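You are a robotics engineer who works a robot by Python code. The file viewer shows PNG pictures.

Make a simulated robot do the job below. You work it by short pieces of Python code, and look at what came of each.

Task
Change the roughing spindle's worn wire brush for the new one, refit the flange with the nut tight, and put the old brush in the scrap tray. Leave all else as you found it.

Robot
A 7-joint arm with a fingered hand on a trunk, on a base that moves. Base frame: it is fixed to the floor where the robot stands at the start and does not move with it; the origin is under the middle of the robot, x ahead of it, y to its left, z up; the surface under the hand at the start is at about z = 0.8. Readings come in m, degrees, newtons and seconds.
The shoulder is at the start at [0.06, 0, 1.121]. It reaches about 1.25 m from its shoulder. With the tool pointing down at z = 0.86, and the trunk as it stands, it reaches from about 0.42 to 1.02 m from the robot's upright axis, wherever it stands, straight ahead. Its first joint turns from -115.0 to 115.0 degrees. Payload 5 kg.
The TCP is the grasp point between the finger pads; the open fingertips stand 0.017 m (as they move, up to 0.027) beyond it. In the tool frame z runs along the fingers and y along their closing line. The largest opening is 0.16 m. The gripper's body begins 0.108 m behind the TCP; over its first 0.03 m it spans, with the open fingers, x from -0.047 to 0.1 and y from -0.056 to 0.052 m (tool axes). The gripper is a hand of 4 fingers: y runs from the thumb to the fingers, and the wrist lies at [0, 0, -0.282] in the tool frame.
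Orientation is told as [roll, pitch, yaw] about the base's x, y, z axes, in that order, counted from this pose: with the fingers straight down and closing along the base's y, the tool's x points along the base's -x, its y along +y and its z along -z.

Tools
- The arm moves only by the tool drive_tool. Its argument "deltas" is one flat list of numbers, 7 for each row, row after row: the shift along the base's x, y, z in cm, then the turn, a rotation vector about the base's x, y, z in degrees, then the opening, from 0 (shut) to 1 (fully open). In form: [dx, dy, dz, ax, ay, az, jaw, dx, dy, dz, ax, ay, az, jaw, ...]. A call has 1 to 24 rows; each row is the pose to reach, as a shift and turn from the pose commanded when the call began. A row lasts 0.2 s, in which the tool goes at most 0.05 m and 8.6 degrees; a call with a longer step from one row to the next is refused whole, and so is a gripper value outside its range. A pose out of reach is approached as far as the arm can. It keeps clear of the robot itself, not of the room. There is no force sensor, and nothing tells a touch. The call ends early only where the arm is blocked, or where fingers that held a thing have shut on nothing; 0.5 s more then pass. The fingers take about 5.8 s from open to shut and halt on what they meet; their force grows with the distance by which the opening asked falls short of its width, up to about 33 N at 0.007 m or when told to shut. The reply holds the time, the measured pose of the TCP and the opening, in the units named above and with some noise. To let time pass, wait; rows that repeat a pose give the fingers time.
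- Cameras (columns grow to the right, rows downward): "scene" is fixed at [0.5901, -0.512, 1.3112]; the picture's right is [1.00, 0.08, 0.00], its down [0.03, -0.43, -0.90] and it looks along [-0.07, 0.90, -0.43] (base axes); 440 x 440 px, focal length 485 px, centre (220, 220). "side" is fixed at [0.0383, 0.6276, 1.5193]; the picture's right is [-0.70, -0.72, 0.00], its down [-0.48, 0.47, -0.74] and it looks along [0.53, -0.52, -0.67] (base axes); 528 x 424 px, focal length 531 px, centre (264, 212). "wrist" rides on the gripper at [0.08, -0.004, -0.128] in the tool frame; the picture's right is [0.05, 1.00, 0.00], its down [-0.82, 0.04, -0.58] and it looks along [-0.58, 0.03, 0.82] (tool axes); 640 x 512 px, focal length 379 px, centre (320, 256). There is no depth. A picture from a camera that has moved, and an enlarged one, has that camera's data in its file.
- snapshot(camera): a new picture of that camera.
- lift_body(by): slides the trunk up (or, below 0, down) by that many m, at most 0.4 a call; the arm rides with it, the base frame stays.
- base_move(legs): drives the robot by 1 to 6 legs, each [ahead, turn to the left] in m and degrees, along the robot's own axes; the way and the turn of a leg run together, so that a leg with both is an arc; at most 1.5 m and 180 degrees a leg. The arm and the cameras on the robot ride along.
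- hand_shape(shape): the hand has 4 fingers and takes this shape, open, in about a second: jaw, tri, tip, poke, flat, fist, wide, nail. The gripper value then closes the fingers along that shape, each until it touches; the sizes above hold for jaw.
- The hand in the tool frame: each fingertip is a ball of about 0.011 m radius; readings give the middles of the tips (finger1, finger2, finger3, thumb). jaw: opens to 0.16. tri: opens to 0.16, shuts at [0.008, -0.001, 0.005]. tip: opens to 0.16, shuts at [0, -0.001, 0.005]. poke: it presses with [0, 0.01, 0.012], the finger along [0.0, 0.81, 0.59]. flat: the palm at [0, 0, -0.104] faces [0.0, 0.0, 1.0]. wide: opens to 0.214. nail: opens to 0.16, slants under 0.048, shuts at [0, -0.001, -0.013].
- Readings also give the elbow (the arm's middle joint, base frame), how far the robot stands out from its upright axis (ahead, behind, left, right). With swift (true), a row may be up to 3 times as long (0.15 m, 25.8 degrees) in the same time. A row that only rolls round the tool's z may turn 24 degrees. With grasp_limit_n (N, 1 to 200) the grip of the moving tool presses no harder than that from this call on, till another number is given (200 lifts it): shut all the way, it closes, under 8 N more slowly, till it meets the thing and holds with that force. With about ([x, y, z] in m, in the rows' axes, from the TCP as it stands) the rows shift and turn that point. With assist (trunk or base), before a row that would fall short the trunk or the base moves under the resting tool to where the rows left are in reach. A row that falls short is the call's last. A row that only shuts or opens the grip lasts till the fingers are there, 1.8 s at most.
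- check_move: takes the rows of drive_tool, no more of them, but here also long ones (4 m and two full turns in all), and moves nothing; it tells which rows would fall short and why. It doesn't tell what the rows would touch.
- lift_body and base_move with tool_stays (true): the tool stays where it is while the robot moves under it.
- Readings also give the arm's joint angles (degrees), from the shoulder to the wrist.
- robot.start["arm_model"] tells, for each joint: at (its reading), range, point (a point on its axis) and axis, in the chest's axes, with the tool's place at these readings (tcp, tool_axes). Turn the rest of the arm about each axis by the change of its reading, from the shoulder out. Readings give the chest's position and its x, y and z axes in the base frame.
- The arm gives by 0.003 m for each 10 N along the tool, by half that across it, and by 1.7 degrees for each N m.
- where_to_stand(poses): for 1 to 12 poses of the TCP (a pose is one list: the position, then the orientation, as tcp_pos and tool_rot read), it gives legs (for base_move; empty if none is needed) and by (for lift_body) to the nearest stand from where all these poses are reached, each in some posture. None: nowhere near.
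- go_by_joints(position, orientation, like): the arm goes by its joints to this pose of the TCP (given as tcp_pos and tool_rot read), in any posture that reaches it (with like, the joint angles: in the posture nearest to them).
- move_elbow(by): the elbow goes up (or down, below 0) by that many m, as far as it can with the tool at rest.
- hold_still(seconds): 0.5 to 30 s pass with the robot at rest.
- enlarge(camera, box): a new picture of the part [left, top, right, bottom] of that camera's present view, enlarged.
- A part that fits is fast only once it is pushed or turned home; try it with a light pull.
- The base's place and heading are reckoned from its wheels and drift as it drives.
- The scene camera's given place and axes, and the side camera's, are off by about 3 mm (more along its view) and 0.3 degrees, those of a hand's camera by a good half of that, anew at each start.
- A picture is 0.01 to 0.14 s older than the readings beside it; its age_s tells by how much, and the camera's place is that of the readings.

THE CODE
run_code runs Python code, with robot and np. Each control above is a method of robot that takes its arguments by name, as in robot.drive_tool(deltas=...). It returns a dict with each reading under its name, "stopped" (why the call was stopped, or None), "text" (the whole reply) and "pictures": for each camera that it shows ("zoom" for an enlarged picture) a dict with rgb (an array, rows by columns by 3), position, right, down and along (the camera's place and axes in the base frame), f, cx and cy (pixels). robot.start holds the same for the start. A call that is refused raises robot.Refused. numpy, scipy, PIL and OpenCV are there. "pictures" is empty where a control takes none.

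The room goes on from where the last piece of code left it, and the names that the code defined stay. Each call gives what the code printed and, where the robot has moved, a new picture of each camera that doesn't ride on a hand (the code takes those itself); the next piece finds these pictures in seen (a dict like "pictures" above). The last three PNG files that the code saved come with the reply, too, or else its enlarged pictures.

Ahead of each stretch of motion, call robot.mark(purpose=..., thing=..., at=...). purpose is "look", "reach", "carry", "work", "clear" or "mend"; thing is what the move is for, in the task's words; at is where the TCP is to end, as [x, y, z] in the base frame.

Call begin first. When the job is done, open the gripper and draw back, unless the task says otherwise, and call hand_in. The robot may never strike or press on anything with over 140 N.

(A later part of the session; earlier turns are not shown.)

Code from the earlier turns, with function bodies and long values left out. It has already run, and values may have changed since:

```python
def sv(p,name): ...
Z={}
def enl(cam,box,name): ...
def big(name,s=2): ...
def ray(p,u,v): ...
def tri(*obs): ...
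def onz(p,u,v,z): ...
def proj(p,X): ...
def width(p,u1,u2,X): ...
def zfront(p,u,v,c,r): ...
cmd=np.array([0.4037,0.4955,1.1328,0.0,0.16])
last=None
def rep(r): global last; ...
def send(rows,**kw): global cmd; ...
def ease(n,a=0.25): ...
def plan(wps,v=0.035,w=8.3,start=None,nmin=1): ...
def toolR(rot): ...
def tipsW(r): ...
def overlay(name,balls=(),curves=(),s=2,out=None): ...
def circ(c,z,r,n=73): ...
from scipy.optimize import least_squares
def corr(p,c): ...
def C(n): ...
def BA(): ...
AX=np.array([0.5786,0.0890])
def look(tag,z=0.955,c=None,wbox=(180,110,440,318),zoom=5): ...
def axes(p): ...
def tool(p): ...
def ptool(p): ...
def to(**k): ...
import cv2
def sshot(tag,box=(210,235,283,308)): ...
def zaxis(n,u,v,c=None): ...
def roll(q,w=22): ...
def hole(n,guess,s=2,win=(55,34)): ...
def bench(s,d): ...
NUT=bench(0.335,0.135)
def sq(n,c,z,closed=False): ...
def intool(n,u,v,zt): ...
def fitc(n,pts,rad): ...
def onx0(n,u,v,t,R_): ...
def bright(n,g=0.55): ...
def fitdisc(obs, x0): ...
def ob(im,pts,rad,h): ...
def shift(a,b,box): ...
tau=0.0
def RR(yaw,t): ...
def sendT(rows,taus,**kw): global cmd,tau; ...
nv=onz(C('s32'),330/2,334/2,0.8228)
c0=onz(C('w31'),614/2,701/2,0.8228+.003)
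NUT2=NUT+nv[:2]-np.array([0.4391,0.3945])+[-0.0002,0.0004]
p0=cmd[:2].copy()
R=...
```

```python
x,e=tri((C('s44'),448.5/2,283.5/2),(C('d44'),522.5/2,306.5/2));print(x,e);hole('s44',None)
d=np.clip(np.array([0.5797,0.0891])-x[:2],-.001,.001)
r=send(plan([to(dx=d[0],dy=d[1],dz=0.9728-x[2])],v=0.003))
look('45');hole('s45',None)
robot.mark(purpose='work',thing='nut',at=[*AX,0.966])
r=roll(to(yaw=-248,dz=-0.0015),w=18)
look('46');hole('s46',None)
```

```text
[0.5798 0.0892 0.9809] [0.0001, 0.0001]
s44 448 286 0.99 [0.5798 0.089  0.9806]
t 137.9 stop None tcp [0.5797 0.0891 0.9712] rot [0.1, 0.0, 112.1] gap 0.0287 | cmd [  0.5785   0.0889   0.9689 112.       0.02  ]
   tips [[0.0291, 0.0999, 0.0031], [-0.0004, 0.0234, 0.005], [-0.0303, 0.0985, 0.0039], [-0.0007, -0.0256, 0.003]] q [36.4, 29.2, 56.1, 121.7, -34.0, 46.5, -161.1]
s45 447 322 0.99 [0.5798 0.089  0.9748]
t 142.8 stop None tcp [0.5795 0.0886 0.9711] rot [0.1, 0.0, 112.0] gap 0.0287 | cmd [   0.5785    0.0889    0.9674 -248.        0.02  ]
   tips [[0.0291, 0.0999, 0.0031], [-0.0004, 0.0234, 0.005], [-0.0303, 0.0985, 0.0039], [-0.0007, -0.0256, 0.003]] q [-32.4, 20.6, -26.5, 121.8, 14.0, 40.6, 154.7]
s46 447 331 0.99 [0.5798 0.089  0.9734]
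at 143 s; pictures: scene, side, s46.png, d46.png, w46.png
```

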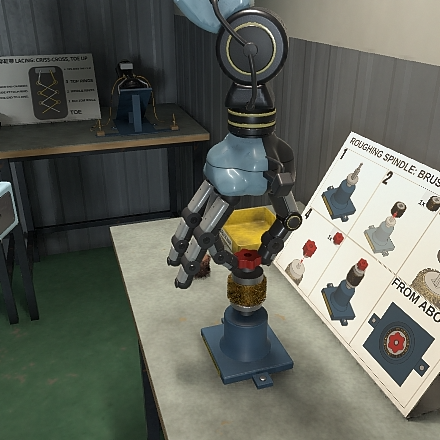

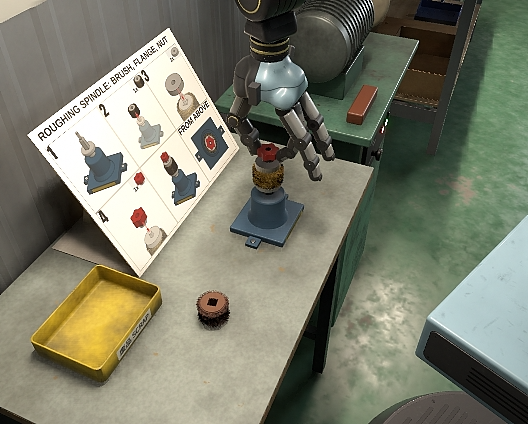

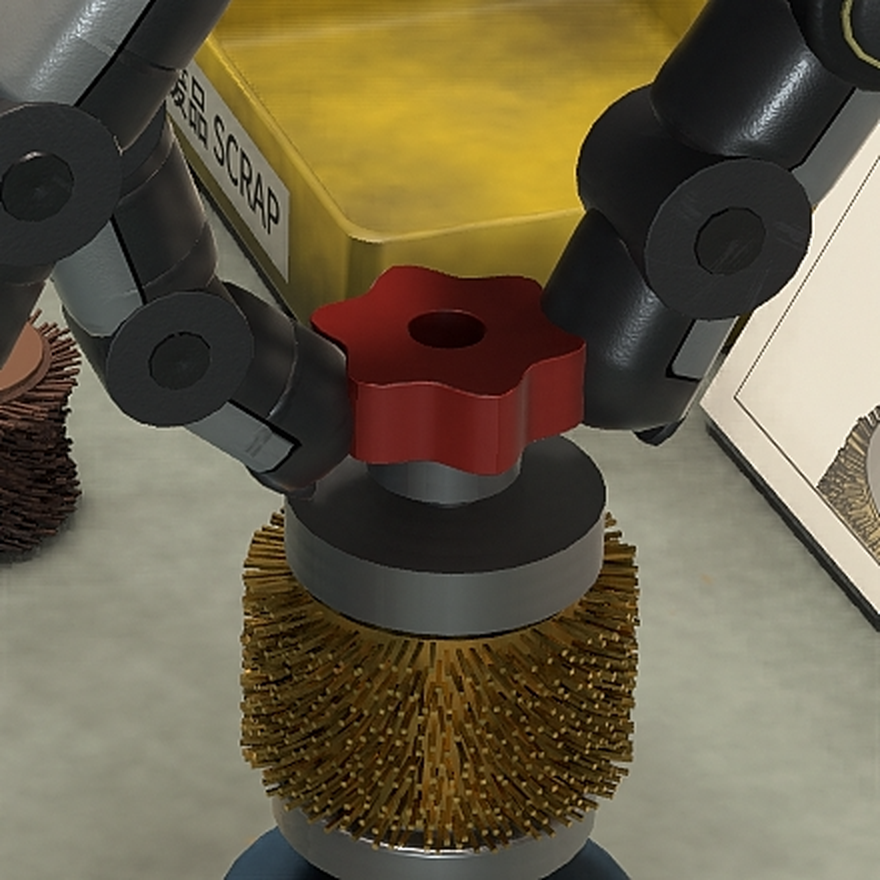

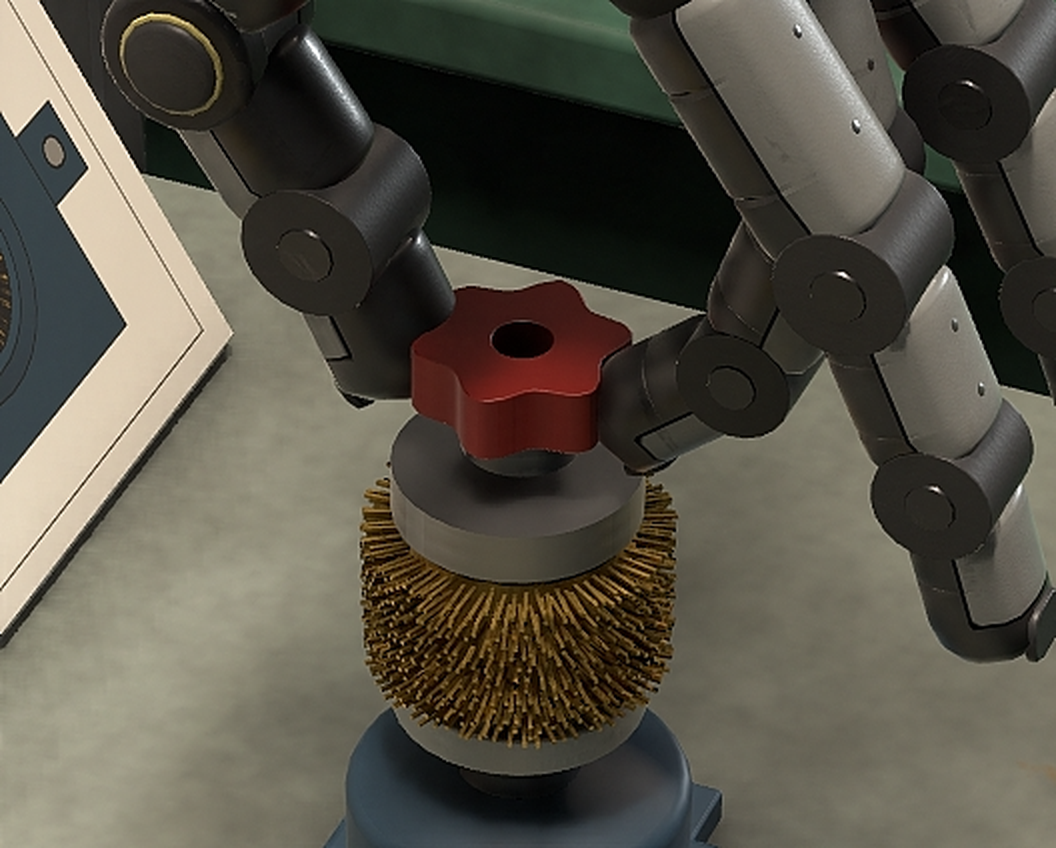

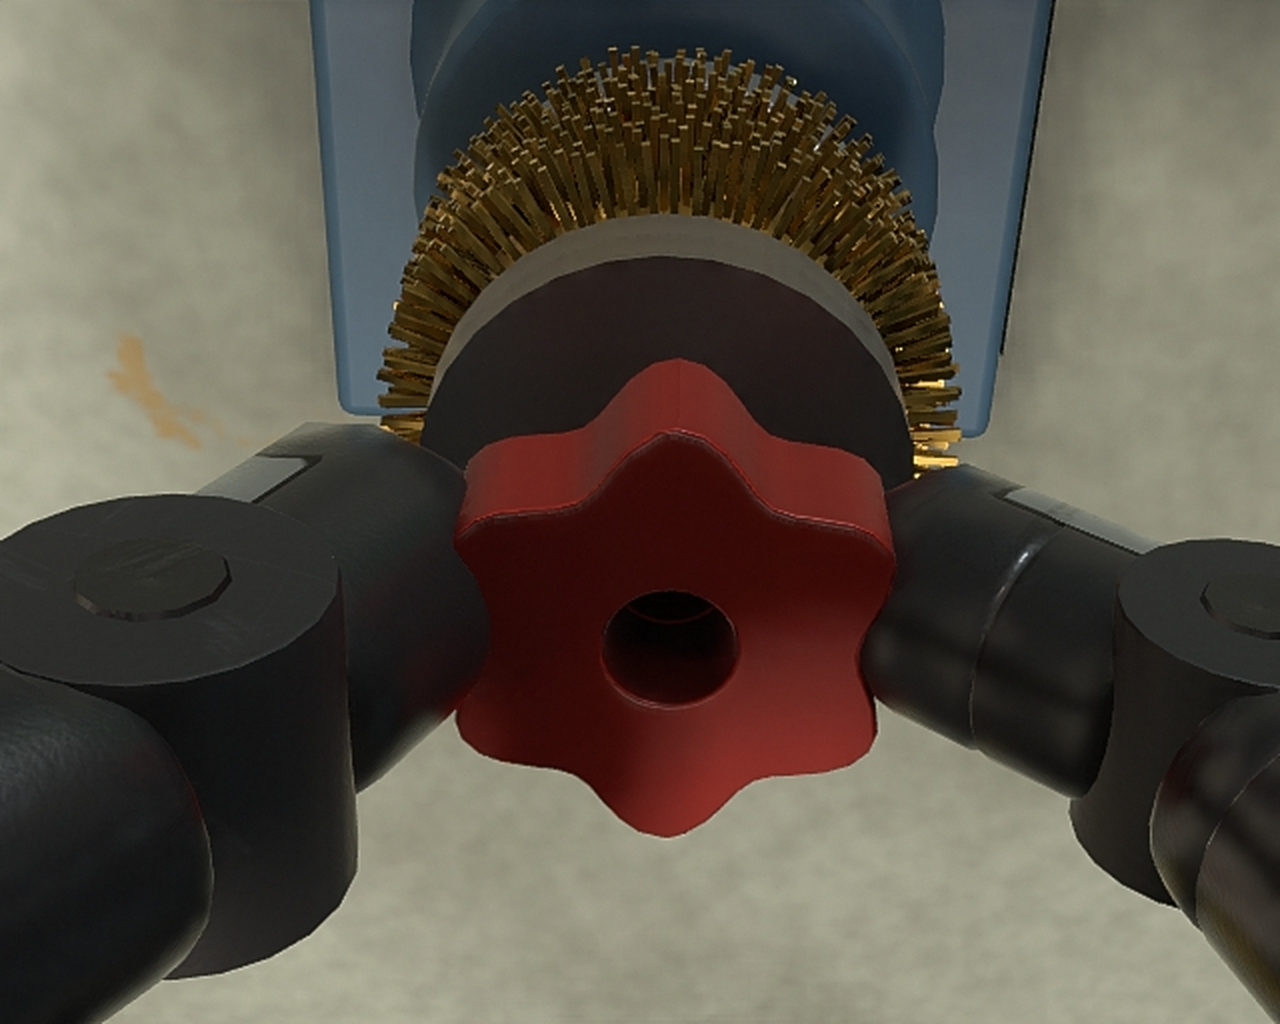

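```python
for k,z in enumerate((0.9712,0.9697)):
    r=send([to(z=z-0.001),to(z=z-0.001,g=0.047)] if k==0 else [to(g=0.047)])
    r=roll(to(yaw=112,z=z))
    r=send([to(g=0.02)])
    r=roll(to(yaw=-248,dz=-0.0015))
    look(str(47+k));hole('s%d'%(47+k),None)
```

```text
t 144.4 stop None tcp [0.58   0.0888 0.9706] rot [0.0, 0.1, 112.0] gap 0.0485 | cmd [   0.5785    0.0889    0.9702 -248.        0.047 ]
   tips [[0.0292, 0.1238, -0.0136], [-0.0008, 0.034, 0.0058], [-0.0298, 0.1231, -0.0124], [0.0, -0.0369, 0.0041]] q [-32.5, 20.4, -26.6, 121.8, 13.9, 40.5, 154.8]
t 148.9 stop None tcp [0.5803 0.0887 0.9709] rot [-0.2, 0.2, 112.3] gap 0.0485 | cmd [  0.5785   0.0889   0.9712 112.       0.047 ]
   tips [[0.0295, 0.1248, -0.0155], [-0.0008, 0.034, 0.0058], [-0.0295, 0.1231, -0.0152], [-0.0005, -0.0361, 0.0035]] q [34.7, 27.9, 53.6, 121.9, -32.3, 45.2, -162.9]
t 150.7 stop None tcp [0.5802 0.0885 0.9701] rot [0.1, 0.2, 112.1] gap 0.0306 | cmd [  0.5785   0.0889   0.9712 112.       0.02  ]
   tips [[0.0302, 0.0989, 0.0028], [-0.0004, 0.0233, 0.0046], [-0.0304, 0.0979, 0.0014], [-0.0004, -0.0262, 0.0029]] q [34.5, 28.0, 53.5, 121.9, -32.3, 45.3, -162.6]
t 155.0 stop None tcp [0.5787 0.087  0.9683] rot [-0.1, 0.0, 111.8] gap 0.0299 | cmd [   0.5785    0.0889    0.9697 -248.        0.02  ]
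   tips [[0.0305, 0.0951, 0.0044], [-0.0004, 0.0233, 0.0046], [-0.0301, 0.0952, 0.0041], [-0.0004, -0.0262, 0.0029]] q [-31.7, 20.4, -25.7, 121.9, 13.7, 40.3, 155.1]
s47 447 341 0.98 [0.5798 0.089  0.9718]
t 157.4 stop None tcp [0.5788 0.0883 0.9692] rot [0.0, 0.0, 112.0] gap 0.048 | cmd [   0.5785    0.0889    0.9697 -248.        0.047 ]
   tips [[0.0303, 0.1217, -0.0119], [0.0004, 0.0347, 0.0065], [-0.0303, 0.1245, -0.0149], [0.0, -0.0359, 0.004]] q [-31.6, 20.4, -25.7, 121.8, 13.6, 40.5, 154.9]
t 161.6 stop None tcp [0.5791 0.0883 0.9692] rot [0.1, 0.2, 112.2] gap 0.048 | cmd [  0.5785   0.0889   0.9697 112.       0.047 ]
   tips [[0.0303, 0.1217, -0.0119], [0.0004, 0.0347, 0.0065], [-0.0303, 0.1245, -0.0149], [0.0, -0.0359, 0.004]] q [35.2, 28.6, 54.5, 121.8, -33.2, 45.8, -162.0]
t 163.5 stop None tcp [0.581  0.0872 0.9696] rot [0.1, 0.1, 111.8] gap 0.0266 | cmd [  0.5785   0.0889   0.9697 112.       0.02  ]
   tips [[0.0298, 0.1054, 0.0002], [0.0003, 0.023, 0.0059], [-0.03, 0.1011, 0.002], [0.0003, -0.0257, 0.0042]] q [35.1, 28.6, 54.4, 121.8, -33.2, 45.7, -161.6]
t 167.9 stop None tcp [0.5798 0.0874 0.9675] rot [0.1, 0.0, 111.8] gap 0.0266 | cmd [   0.5785    0.0889    0.9682 -248.        0.02  ]
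   tips [[0.0294, 0.1036, 0.0012], [0.0003, 0.023, 0.0059], [-0.0301, 0.0977, 0.0031], [0.0003, -0.0257, 0.0042]] q [-31.4, 20.7, -25.3, 121.8, 13.4, 40.2, 155.4]
s48 446 350 0.99 [0.5797 0.089  0.9703]
at 168 s; pictures: scene, side, s48.png, d48.png, w48.png
```

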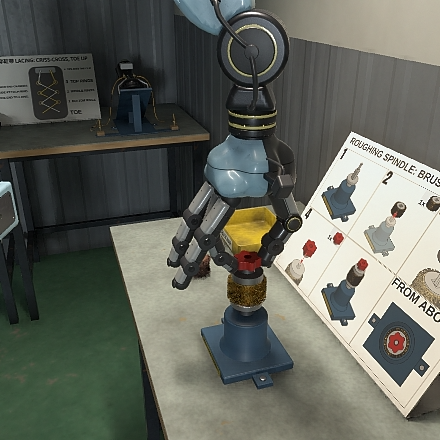

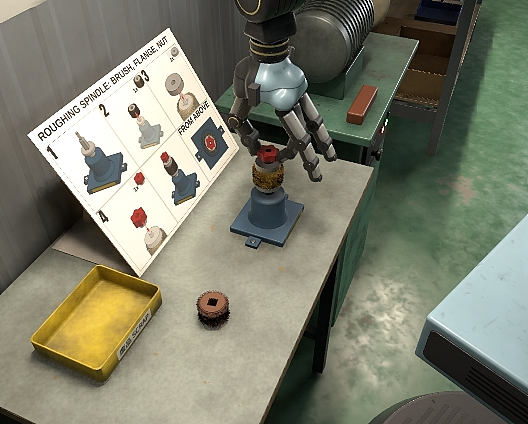

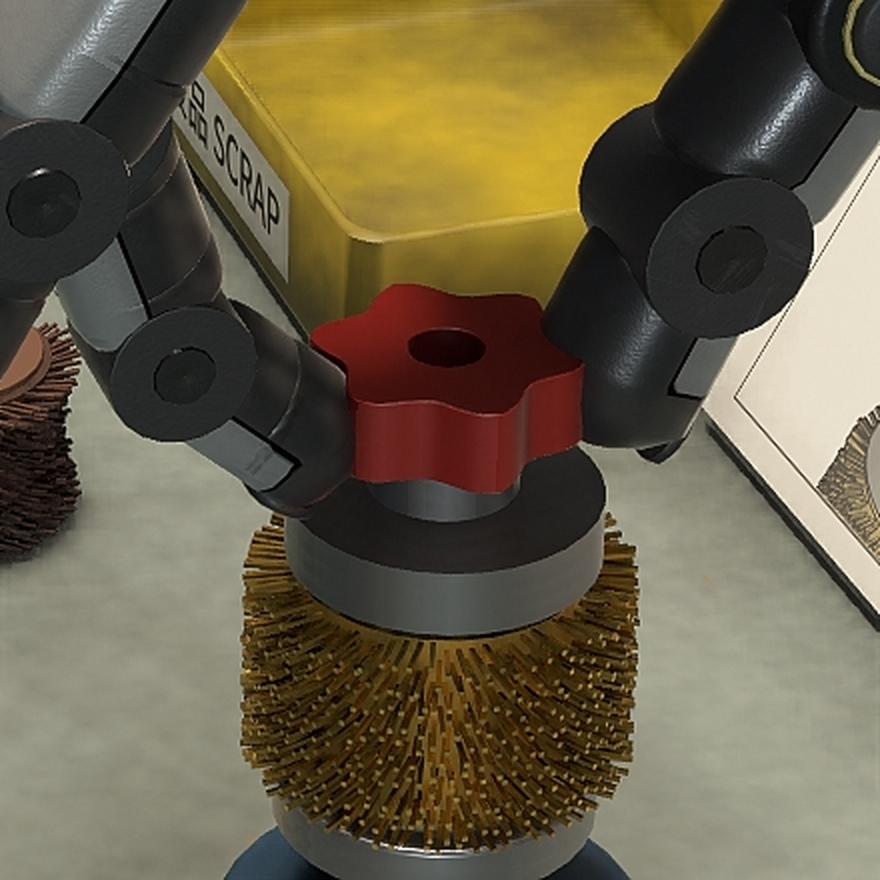

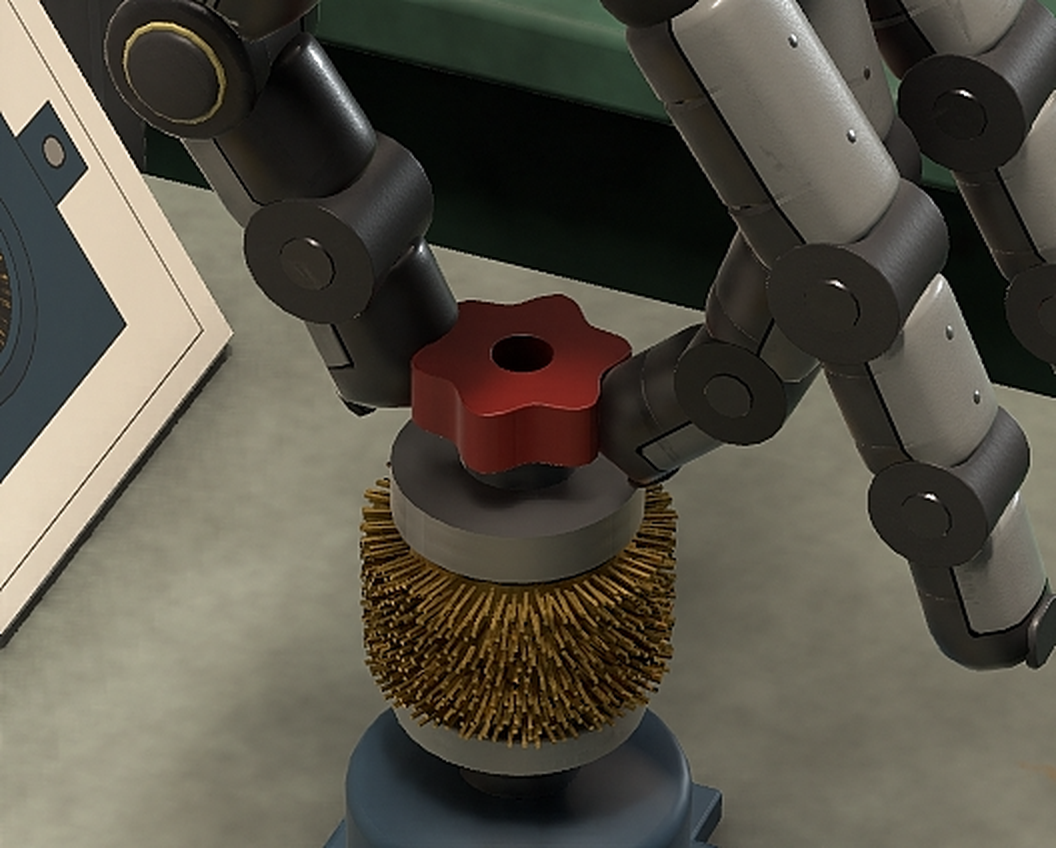

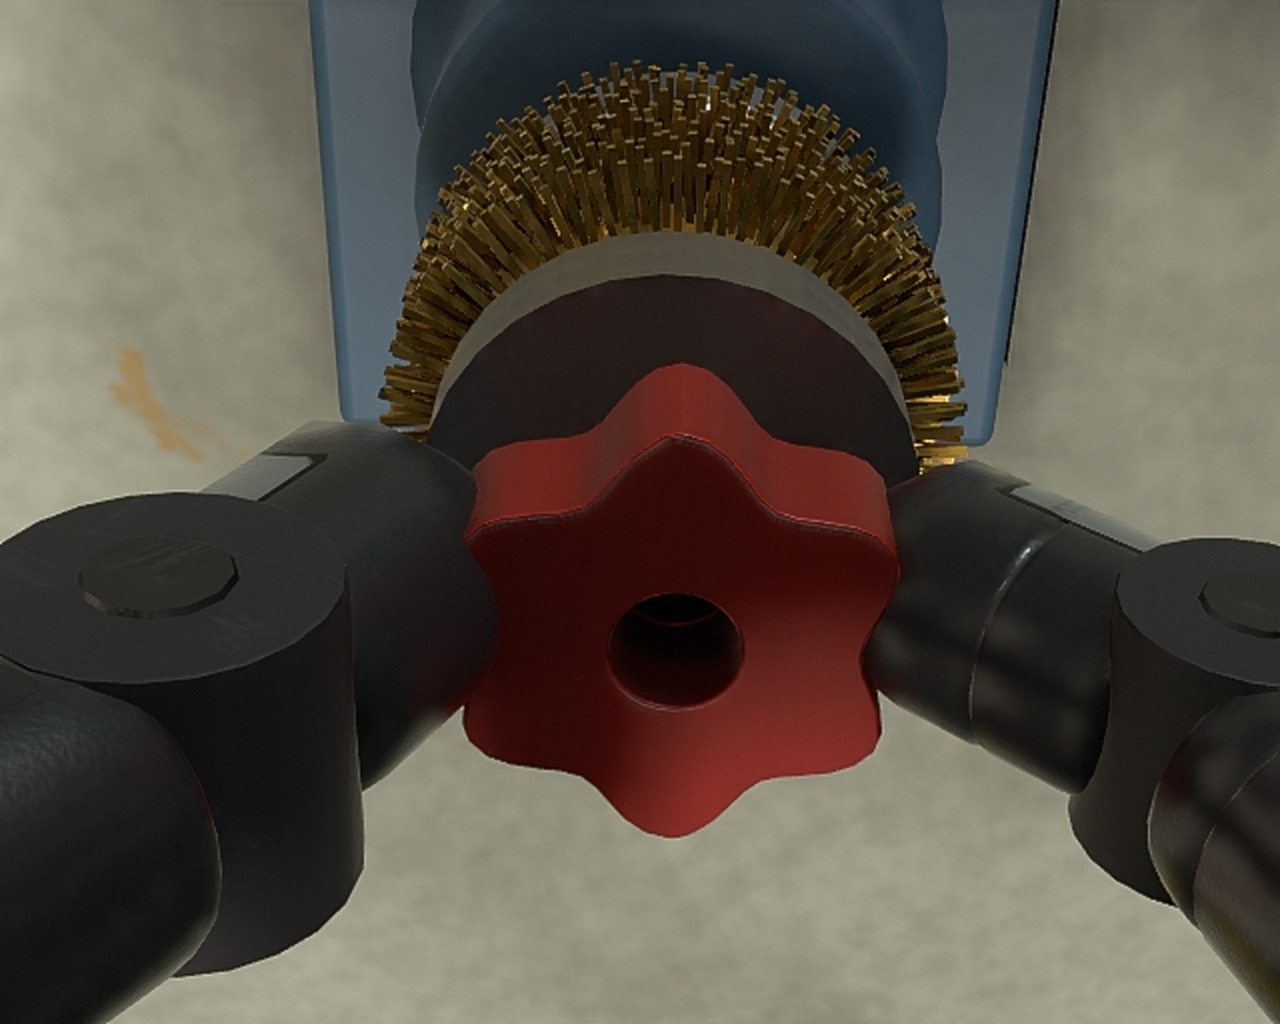

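```python
r=send([to(g=0.047)])
r=roll(to(yaw=112,z=0.9688))
r=send([to(g=0.015)])
R1=plan([to(yaw=-236,dz=-0.0015)],w=22);q=R1[-1].copy()
R=np.vstack([R1,[[*q[:3],y,q[4]] for y in (-243,-248,-252)]])
r=send(R)
look('49');hole('s49',None)
```

```text
t 170.0 stop None tcp [0.5788 0.0887 0.9692] rot [0.1, 0.0, 112.2] gap 0.0468 | cmd [   0.5785    0.0889    0.9682 -248.        0.047 ]
   tips [[0.0297, 0.1249, -0.0153], [0.0004, 0.0333, 0.0056], [-0.0307, 0.1245, -0.016], [-0.0003, -0.0361, 0.0045]] q [-31.4, 20.5, -25.3, 121.9, 13.3, 40.2, 155.2]
t 174.4 stop None tcp [0.5799 0.0884 0.9687] rot [0.0, 0.2, 112.2] gap 0.0464 | cmd [  0.5785   0.0889   0.9688 112.       0.047 ]
   tips [[0.0297, 0.1249, -0.0153], [0.0004, 0.0333, 0.0056], [-0.0307, 0.1245, -0.016], [-0.0003, -0.0361, 0.0045]] q [35.5, 28.9, 54.9, 121.9, -33.9, 45.8, -161.4]
t 175.8 stop None tcp [0.5809 0.0889 0.9678] rot [0.1, 0.3, 111.9] gap 0.0278 | cmd [  0.5785   0.0889   0.9688 112.       0.015 ]
   tips [[0.0301, 0.1125, -0.0042], [0.0007, 0.0233, 0.0064], [-0.0292, 0.1126, -0.0054], [0.0001, -0.0268, 0.0042]] q [35.4, 28.9, 54.8, 121.9, -33.9, 45.7, -161.1]
t 180.6 stop None tcp [0.5811 0.0888 0.9667] rot [0.0, 0.0, 107.7] gap 0.0278 | cmd [   0.5785    0.0889    0.9673 -252.        0.015 ]
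   tips [[0.0301, 0.0949, 0.0048], [-0.0004, 0.0241, 0.0063], [-0.03, 0.0953, 0.0049], [-0.0002, -0.0256, 0.0041]] q [-32.7, 21.0, -26.9, 121.9, 14.5, 40.1, 158.5]
s49 446 359 0.97 [0.5798 0.089  0.9688]
at 181 s; pictures: scene, side, s49.png, d49.png, w49.png
```

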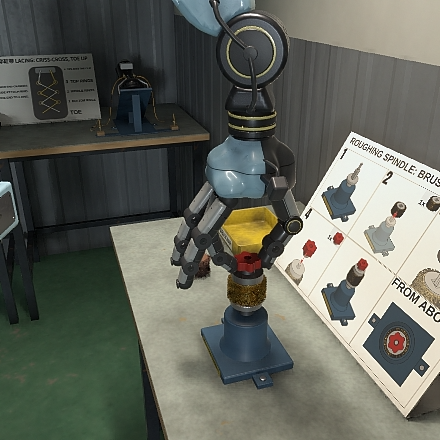

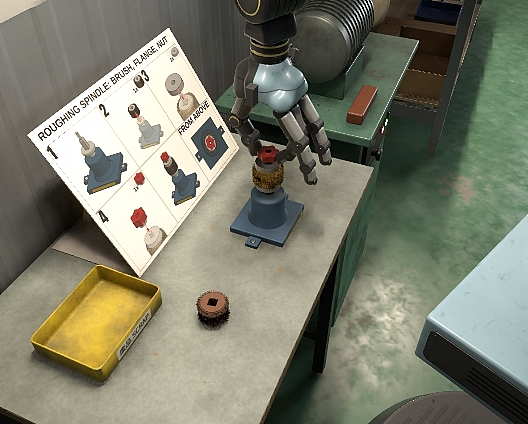

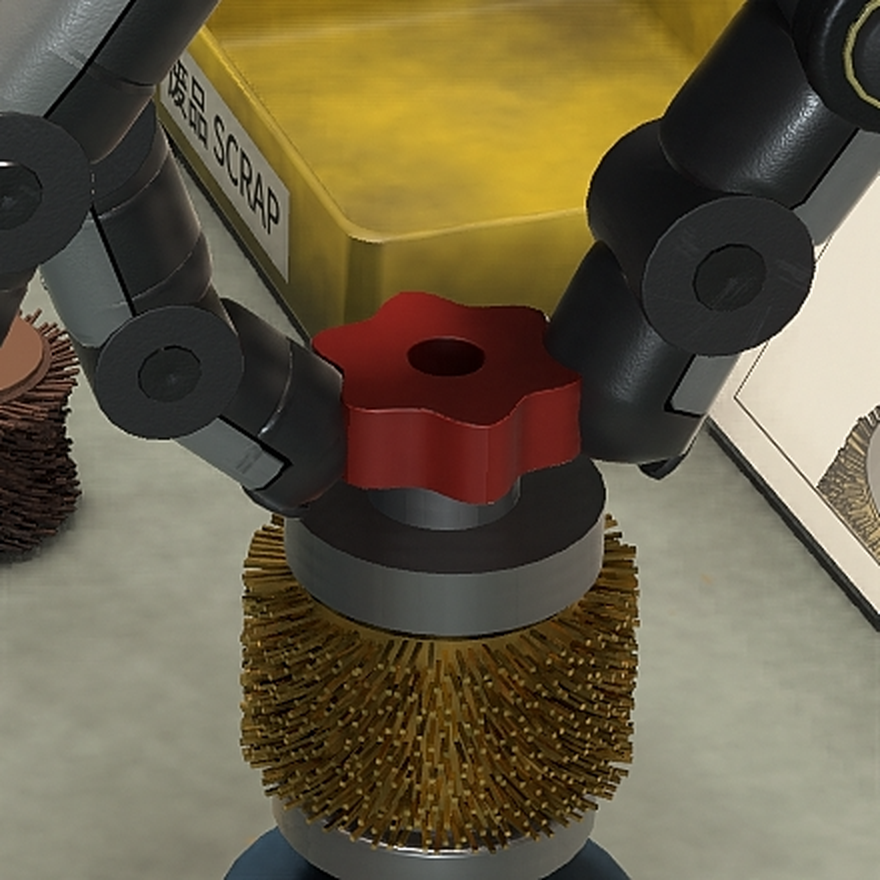

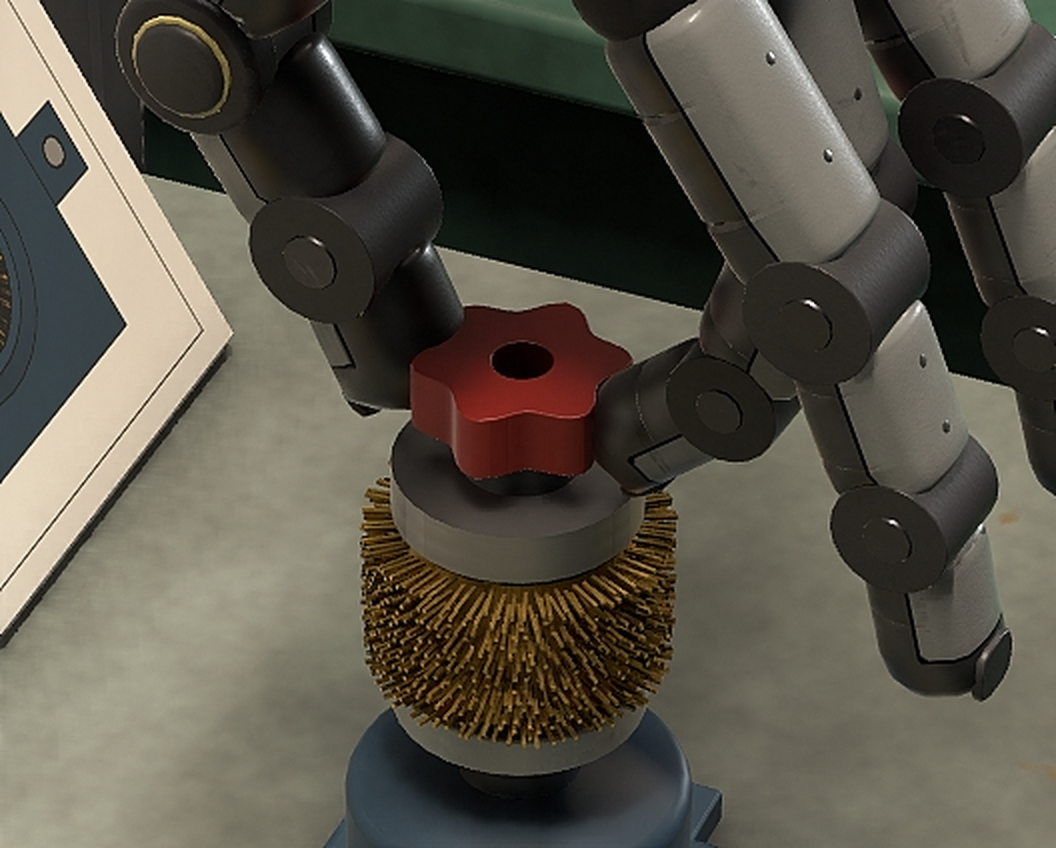

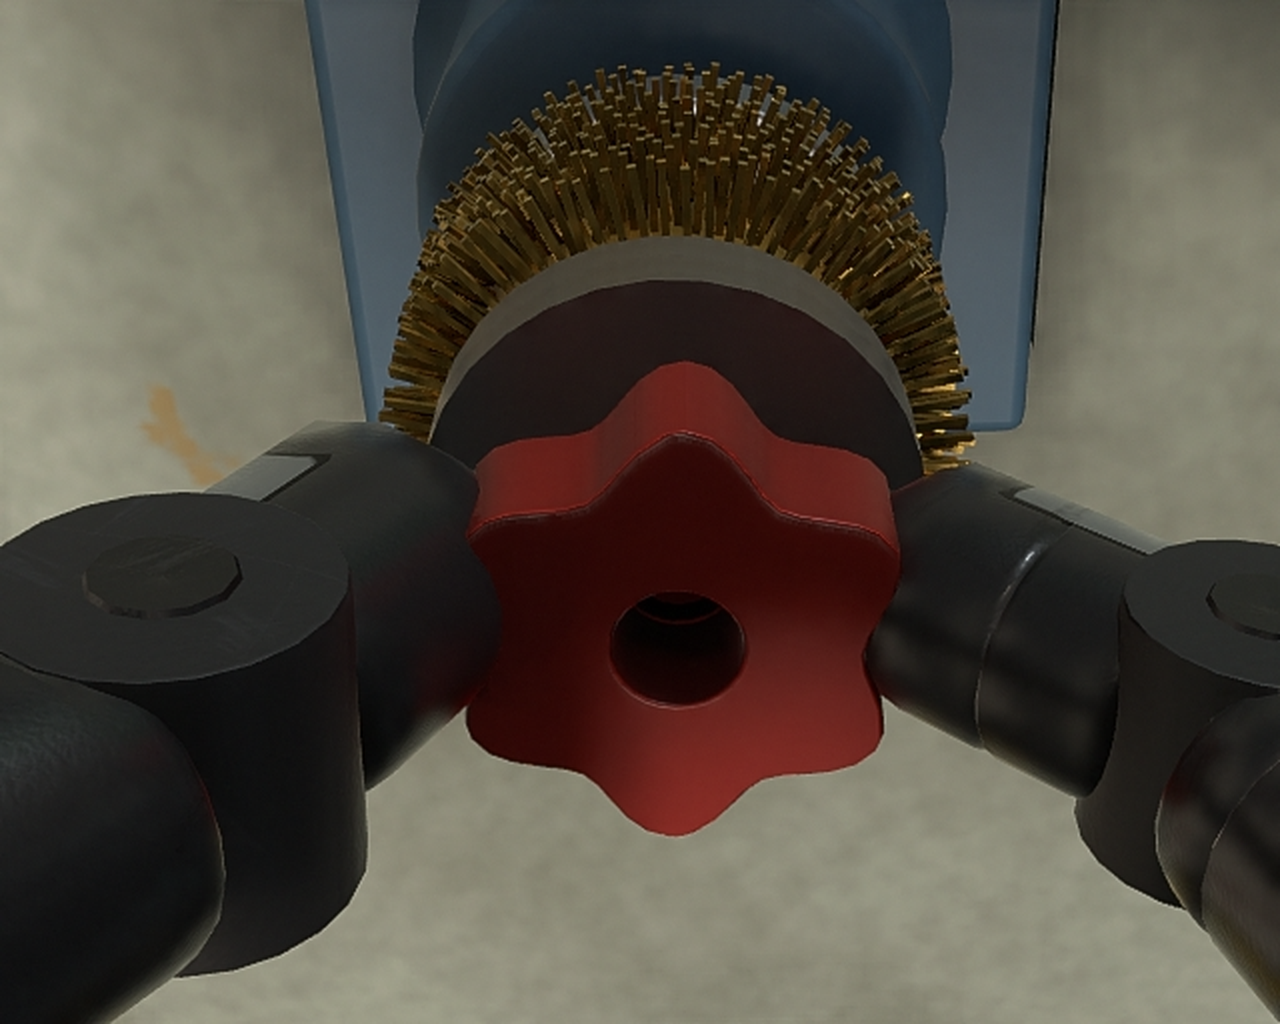

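```python
print([l for l in last['text'].split('\n') if 'allow' in l])
print(robot.check_move(deltas=sum([[0,0,0,0,0,-a,0.094] for a in range(10,130,10)],[]))['text'])
def nutang(n):
    a=Z[n]['rgb'].astype(float);m=((a[...,0]>1.7*a[...,1]+6)&(a[...,0]>1.7*a[...,2]+6)&(a[...,1]<1.6*a[...,2]+8)).astype(np.uint8)
    m=cv2.morphologyEx(m,cv2.MORPH_OPEN,np.ones((5,5)));c=max(cv2.findContours(m,cv2.RETR_EXTERNAL,cv2.CHAIN_APPROX_NONE)[0],key=cv2.contourArea)[:,0]
    c=c[c[:,1]>c[:,1].max()-52]
    P=np.array([intool(n,2*u+1,2*v+2,-0.002)[:2] for u,v in c])
    def f(x):
        Q=P-x[:2];th=np.arctan2(Q[:,1],Q[:,0]);return np.linalg.norm(Q,axis=1)-(0.0176+x[3]*np.cos(6*(th-x[2])))
    s=least_squares(f,[0,0,0,.002],x_scale=[.001,.001,.05,.001]);return round(float(np.degrees(s.x[2])),1),s.x[:2]
for n in ('w5','w6','w7','w8','w46','w48','w49'): print(n,nutang(n))
r=send([to(dyaw=-4),to(dyaw=-8),to(dyaw=-11)])
look('50');print(nutang('w50'));ptool(Z['w50'])
```

```text
["joints allow a turn about the tool's z of: [60.0, -360.0]"]
would fall short: row 8, 9, 10, 11, 12 (row 8: joint 6, 7 at its end (1 is at the shoulder); short by 0.001 m and 11.0 degrees; another posture of the arm reaches the last pose; with assist the robot looks for a place from which the rows are in reach)
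fingertips at the last pose, as now bent (base frame): [[0.57, 0.187, 0.962], [0.585, 0.112, 0.961], [0.629, 0.175, 0.962], [0.575, 0.064, 0.963]]
w5 (-0.5, array([ 0.0004, -0.0007]))
w6 (-0.4, array([-0.0011, -0.0002]))
w7 (-0.3, array([-0.0007, -0.0006]))
w8 (-0.5, array([-0.0007,  0.0001]))
w46 (-0.6, array([-0.0009, -0.0006]))
w48 (-1.0, array([-0.001 , -0.0002]))
w49 (-0.9, array([-0.0008,  0.    ]))
t 181.6 stop None tcp [0.5809 0.0888 0.9666] rot [0.1, -0.1, 96.9] gap 0.0278 | cmd [   0.5785    0.0889    0.9673 -263.        0.015 ]
   tips [[0.0301, 0.0949, 0.0048], [-0.0004, 0.0241, 0.0063], [-0.03, 0.0953, 0.0049], [-0.0002, -0.0256, 0.0041]] q [-36.0, 21.7, -30.9, 121.8, 16.9, 40.7, 167.1]
(-1.3, array([-0.0008, -0.    ]))
tool [0.5801 0.0882 0.9686] [ 0.3467  0.1744 96.7605] cmd [   0.5785    0.0889    0.9673 -263.        0.015 ]
at 182 s; pictures: scene, side, s50.png, d50.png, w50.png
```

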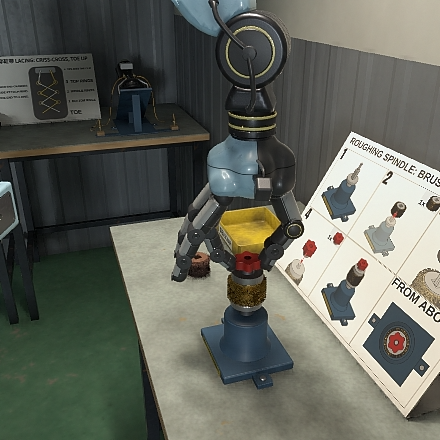

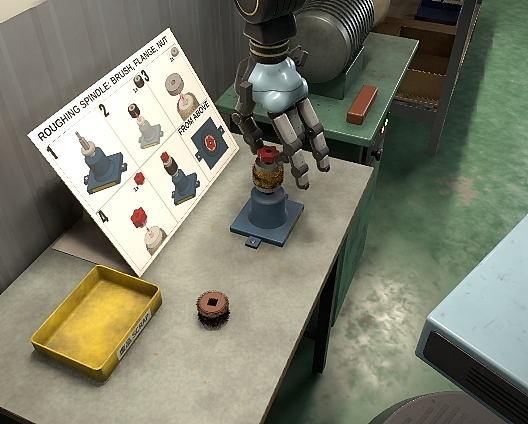

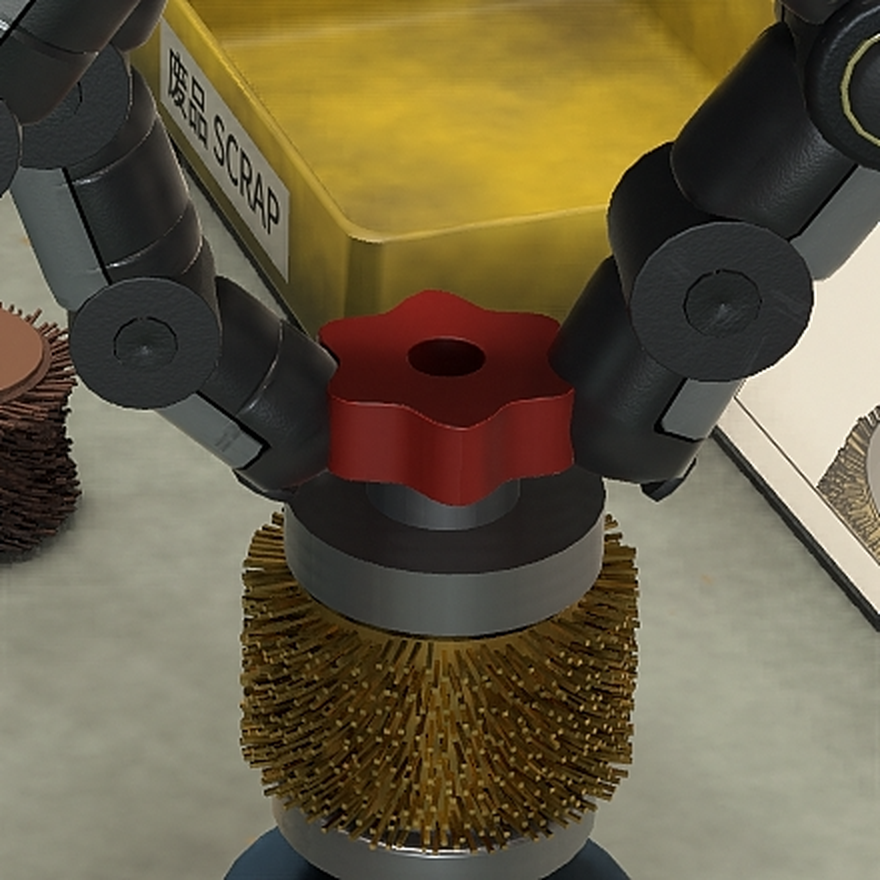

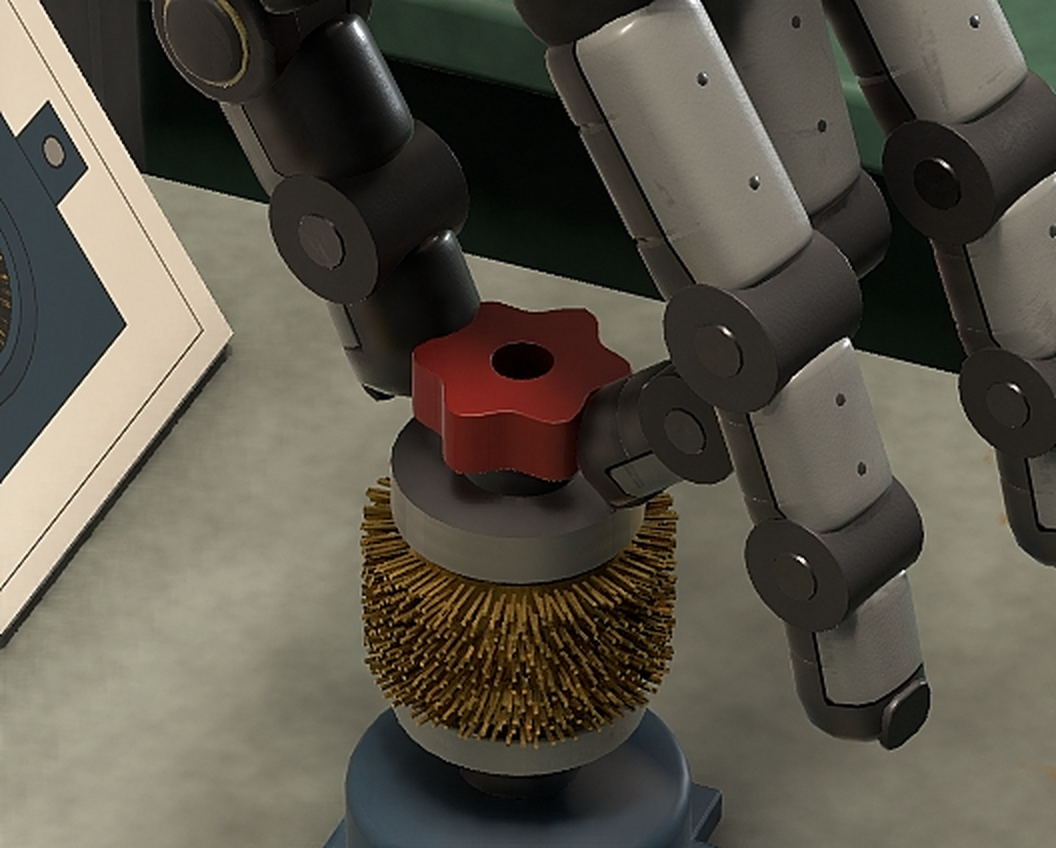

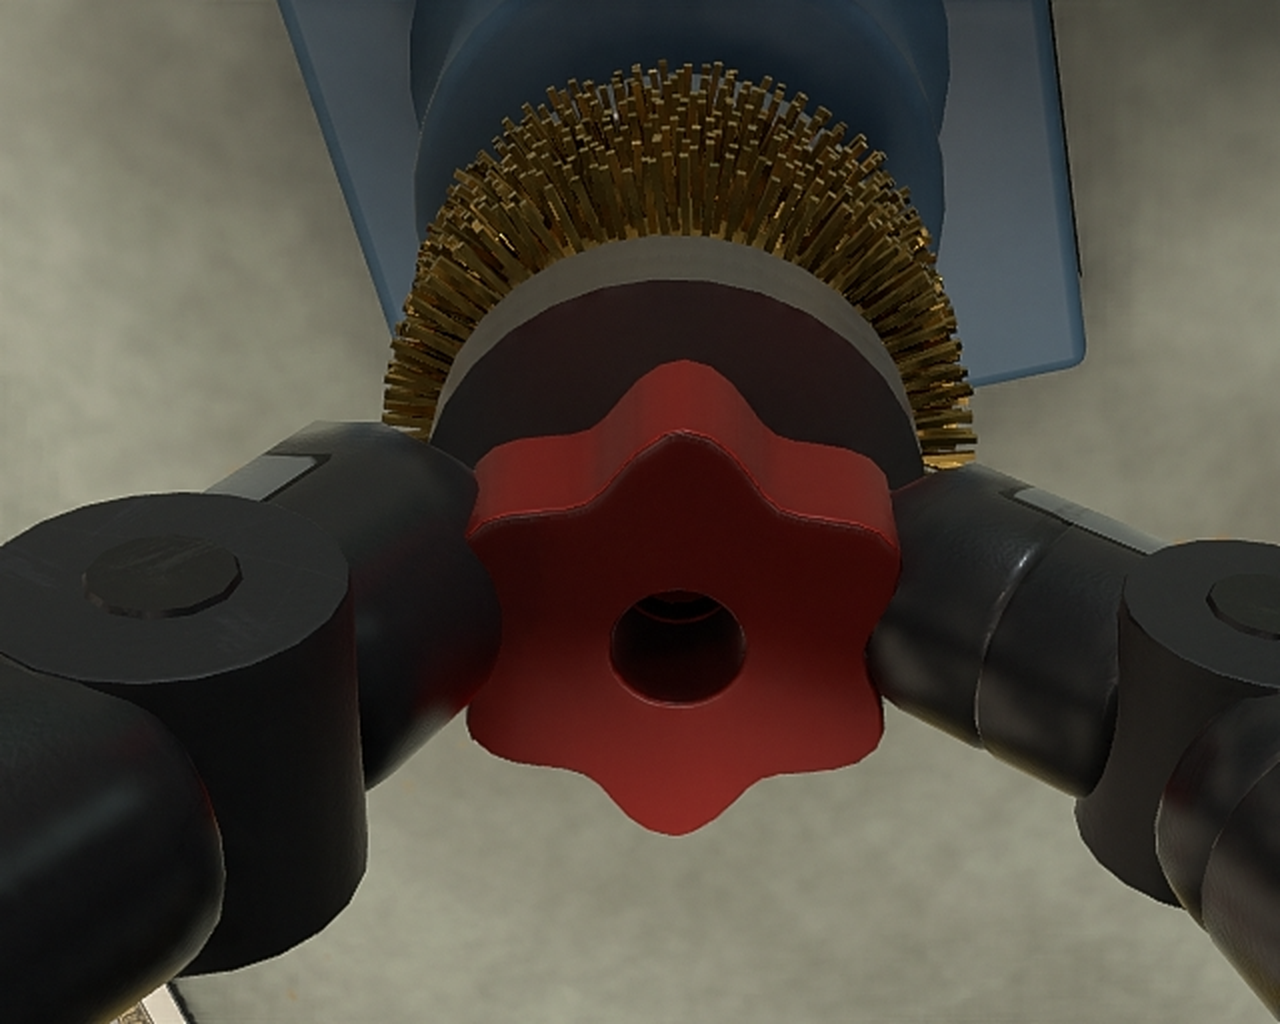

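```python
r=send([to(g=0.047)])
r=roll(to(yaw=-83,z=0.9678))
r=send([to(g=0.015)])
look('51');a0=nutang('w51')[0];print(a0)
for k in range(8):
    r=send([to(dyaw=-6),to(dyaw=-12,dz=-0.00005)])
    look('52');a=nutang('w52')[0];lag=(r['tool_rot'][2]-cmd[3]+180)%360-180
    print('nut in hand',a,'tool lag',round(lag,1));hole('s52',None)
    if abs(a-a0)>2 or lag>0.8: break
```

```text
t 183.2 stop None tcp [0.5794 0.0881 0.9678] rot [0.2, 0.1, 96.9] gap 0.048 | cmd [   0.5785    0.0889    0.9673 -263.        0.047 ]
   tips [[0.0313, 0.1235, -0.014], [0.0002, 0.0341, 0.0066], [-0.0302, 0.1245, -0.0136], [-0.0006, -0.0358, 0.0052]] q [-36.1, 21.6, -30.9, 121.8, 16.8, 40.9, 167.2]
t 185.8 stop None tcp [0.5794 0.0876 0.9683] rot [0.2, -0.1, -82.9] gap 0.0482 | cmd [  0.5785   0.0889   0.9678 -83.       0.047 ]
   tips [[0.0293, 0.1245, -0.0155], [0.0002, 0.0341, 0.0066], [-0.0298, 0.1248, -0.0149], [-0.0006, -0.0358, 0.0052]] q [-3.2, 18.9, 7.4, 122.1, -4.2, 39.0, 6.6]
t 187.4 stop None tcp [0.58   0.0879 0.9671] rot [0.1, -0.2, -83.3] gap 0.0301 | cmd [  0.5785   0.0889   0.9678 -83.       0.015 ]
   tips [[0.0301, 0.1073, -0.0023], [-0.0003, 0.0239, 0.005], [-0.0302, 0.1074, -0.0014], [-0.0002, -0.0247, 0.0026]] q [-3.3, 19.0, 7.4, 122.1, -4.2, 38.9, 6.8]
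-2.0
t 188.2 stop None tcp [0.5796 0.0881 0.967 ] rot [0.3, 0.4, -95.2] gap 0.0301 | cmd [  0.5785   0.0889   0.9677 -95.       0.015 ]
   tips [[0.0303, 0.0946, 0.0039], [-0.0003, 0.0239, 0.005], [-0.0301, 0.0961, 0.0041], [-0.0002, -0.0247, 0.0026]] q [-5.1, 18.9, 5.1, 122.2, -2.3, 38.8, 16.7]
nut in hand -3.1 tool lag -0.2
s52 446 359 0.82 [0.5798 0.089  0.9688]
t 189.0 stop None tcp [0.579  0.0876 0.9666] rot [0.1, 0.2, -106.7] gap 0.0301 | cmd [   0.5785    0.0889    0.9677 -107.        0.015 ]
   tips [[0.0303, 0.0946, 0.0039], [-0.0003, 0.0239, 0.005], [-0.0296, 0.0942, 0.0037], [-0.0002, -0.0247, 0.0026]] q [-7.4, 18.9, 2.5, 122.2, -1.1, 38.8, 27.4]
nut in hand -2.1 tool lag 0.3
s52 446 360 0.72 [0.5798 0.089  0.9687]
t 189.8 stop None tcp [0.5788 0.0878 0.9664] rot [0.0, 0.1, -118.8] gap 0.0301 | cmd [   0.5785    0.0889    0.9677 -119.        0.015 ]
   tips [[0.0303, 0.0946, 0.0039], [-0.0003, 0.0239, 0.005], [-0.0296, 0.0942, 0.0037], [-0.0002, -0.0247, 0.0026]] q [-9.7, 18.9, -0.1, 122.2, 0.2, 38.9, 38.3]
nut in hand -2.4 tool lag 0.2
s52 446 360 0.84 [0.5798 0.089  0.9687]
t 190.5 stop None tcp [0.5785 0.0881 0.9664] rot [0.1, 0.0, -130.6] gap 0.0301 | cmd [   0.5785    0.0889    0.9676 -131.        0.015 ]
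   tips [[0.0303, 0.0946, 0.0039], [-0.0003, 0.0239, 0.005], [-0.0296, 0.0942, 0.0037], [-0.0002, -0.0247, 0.0026]] q [-12.1, 18.9, -2.7, 122.2, 1.3, 38.9, 49.1]
nut in hand -3.3 tool lag 0.4
s52 447 361 0.85 [0.5799 0.089  0.9685]
t 191.2 stop None tcp [0.5787 0.0889 0.9676] rot [0.1, 0.0, -142.3] gap 0.0301 | cmd [   0.5785    0.0889    0.9676 -143.        0.015 ]
   tips [[0.0303, 0.0946, 0.0039], [-0.0003, 0.0239, 0.005], [-0.0296, 0.0942, 0.0037], [-0.0002, -0.0247, 0.0026]] q [-14.3, 18.9, -5.3, 122.2, 2.6, 39.0, 59.7]
nut in hand -4.6 tool lag 0.7
s52 447 361 0.79 [0.5799 0.089  0.9685]
at 191 s; pictures: scene, side, s52.png, d52.png, w52.png
```

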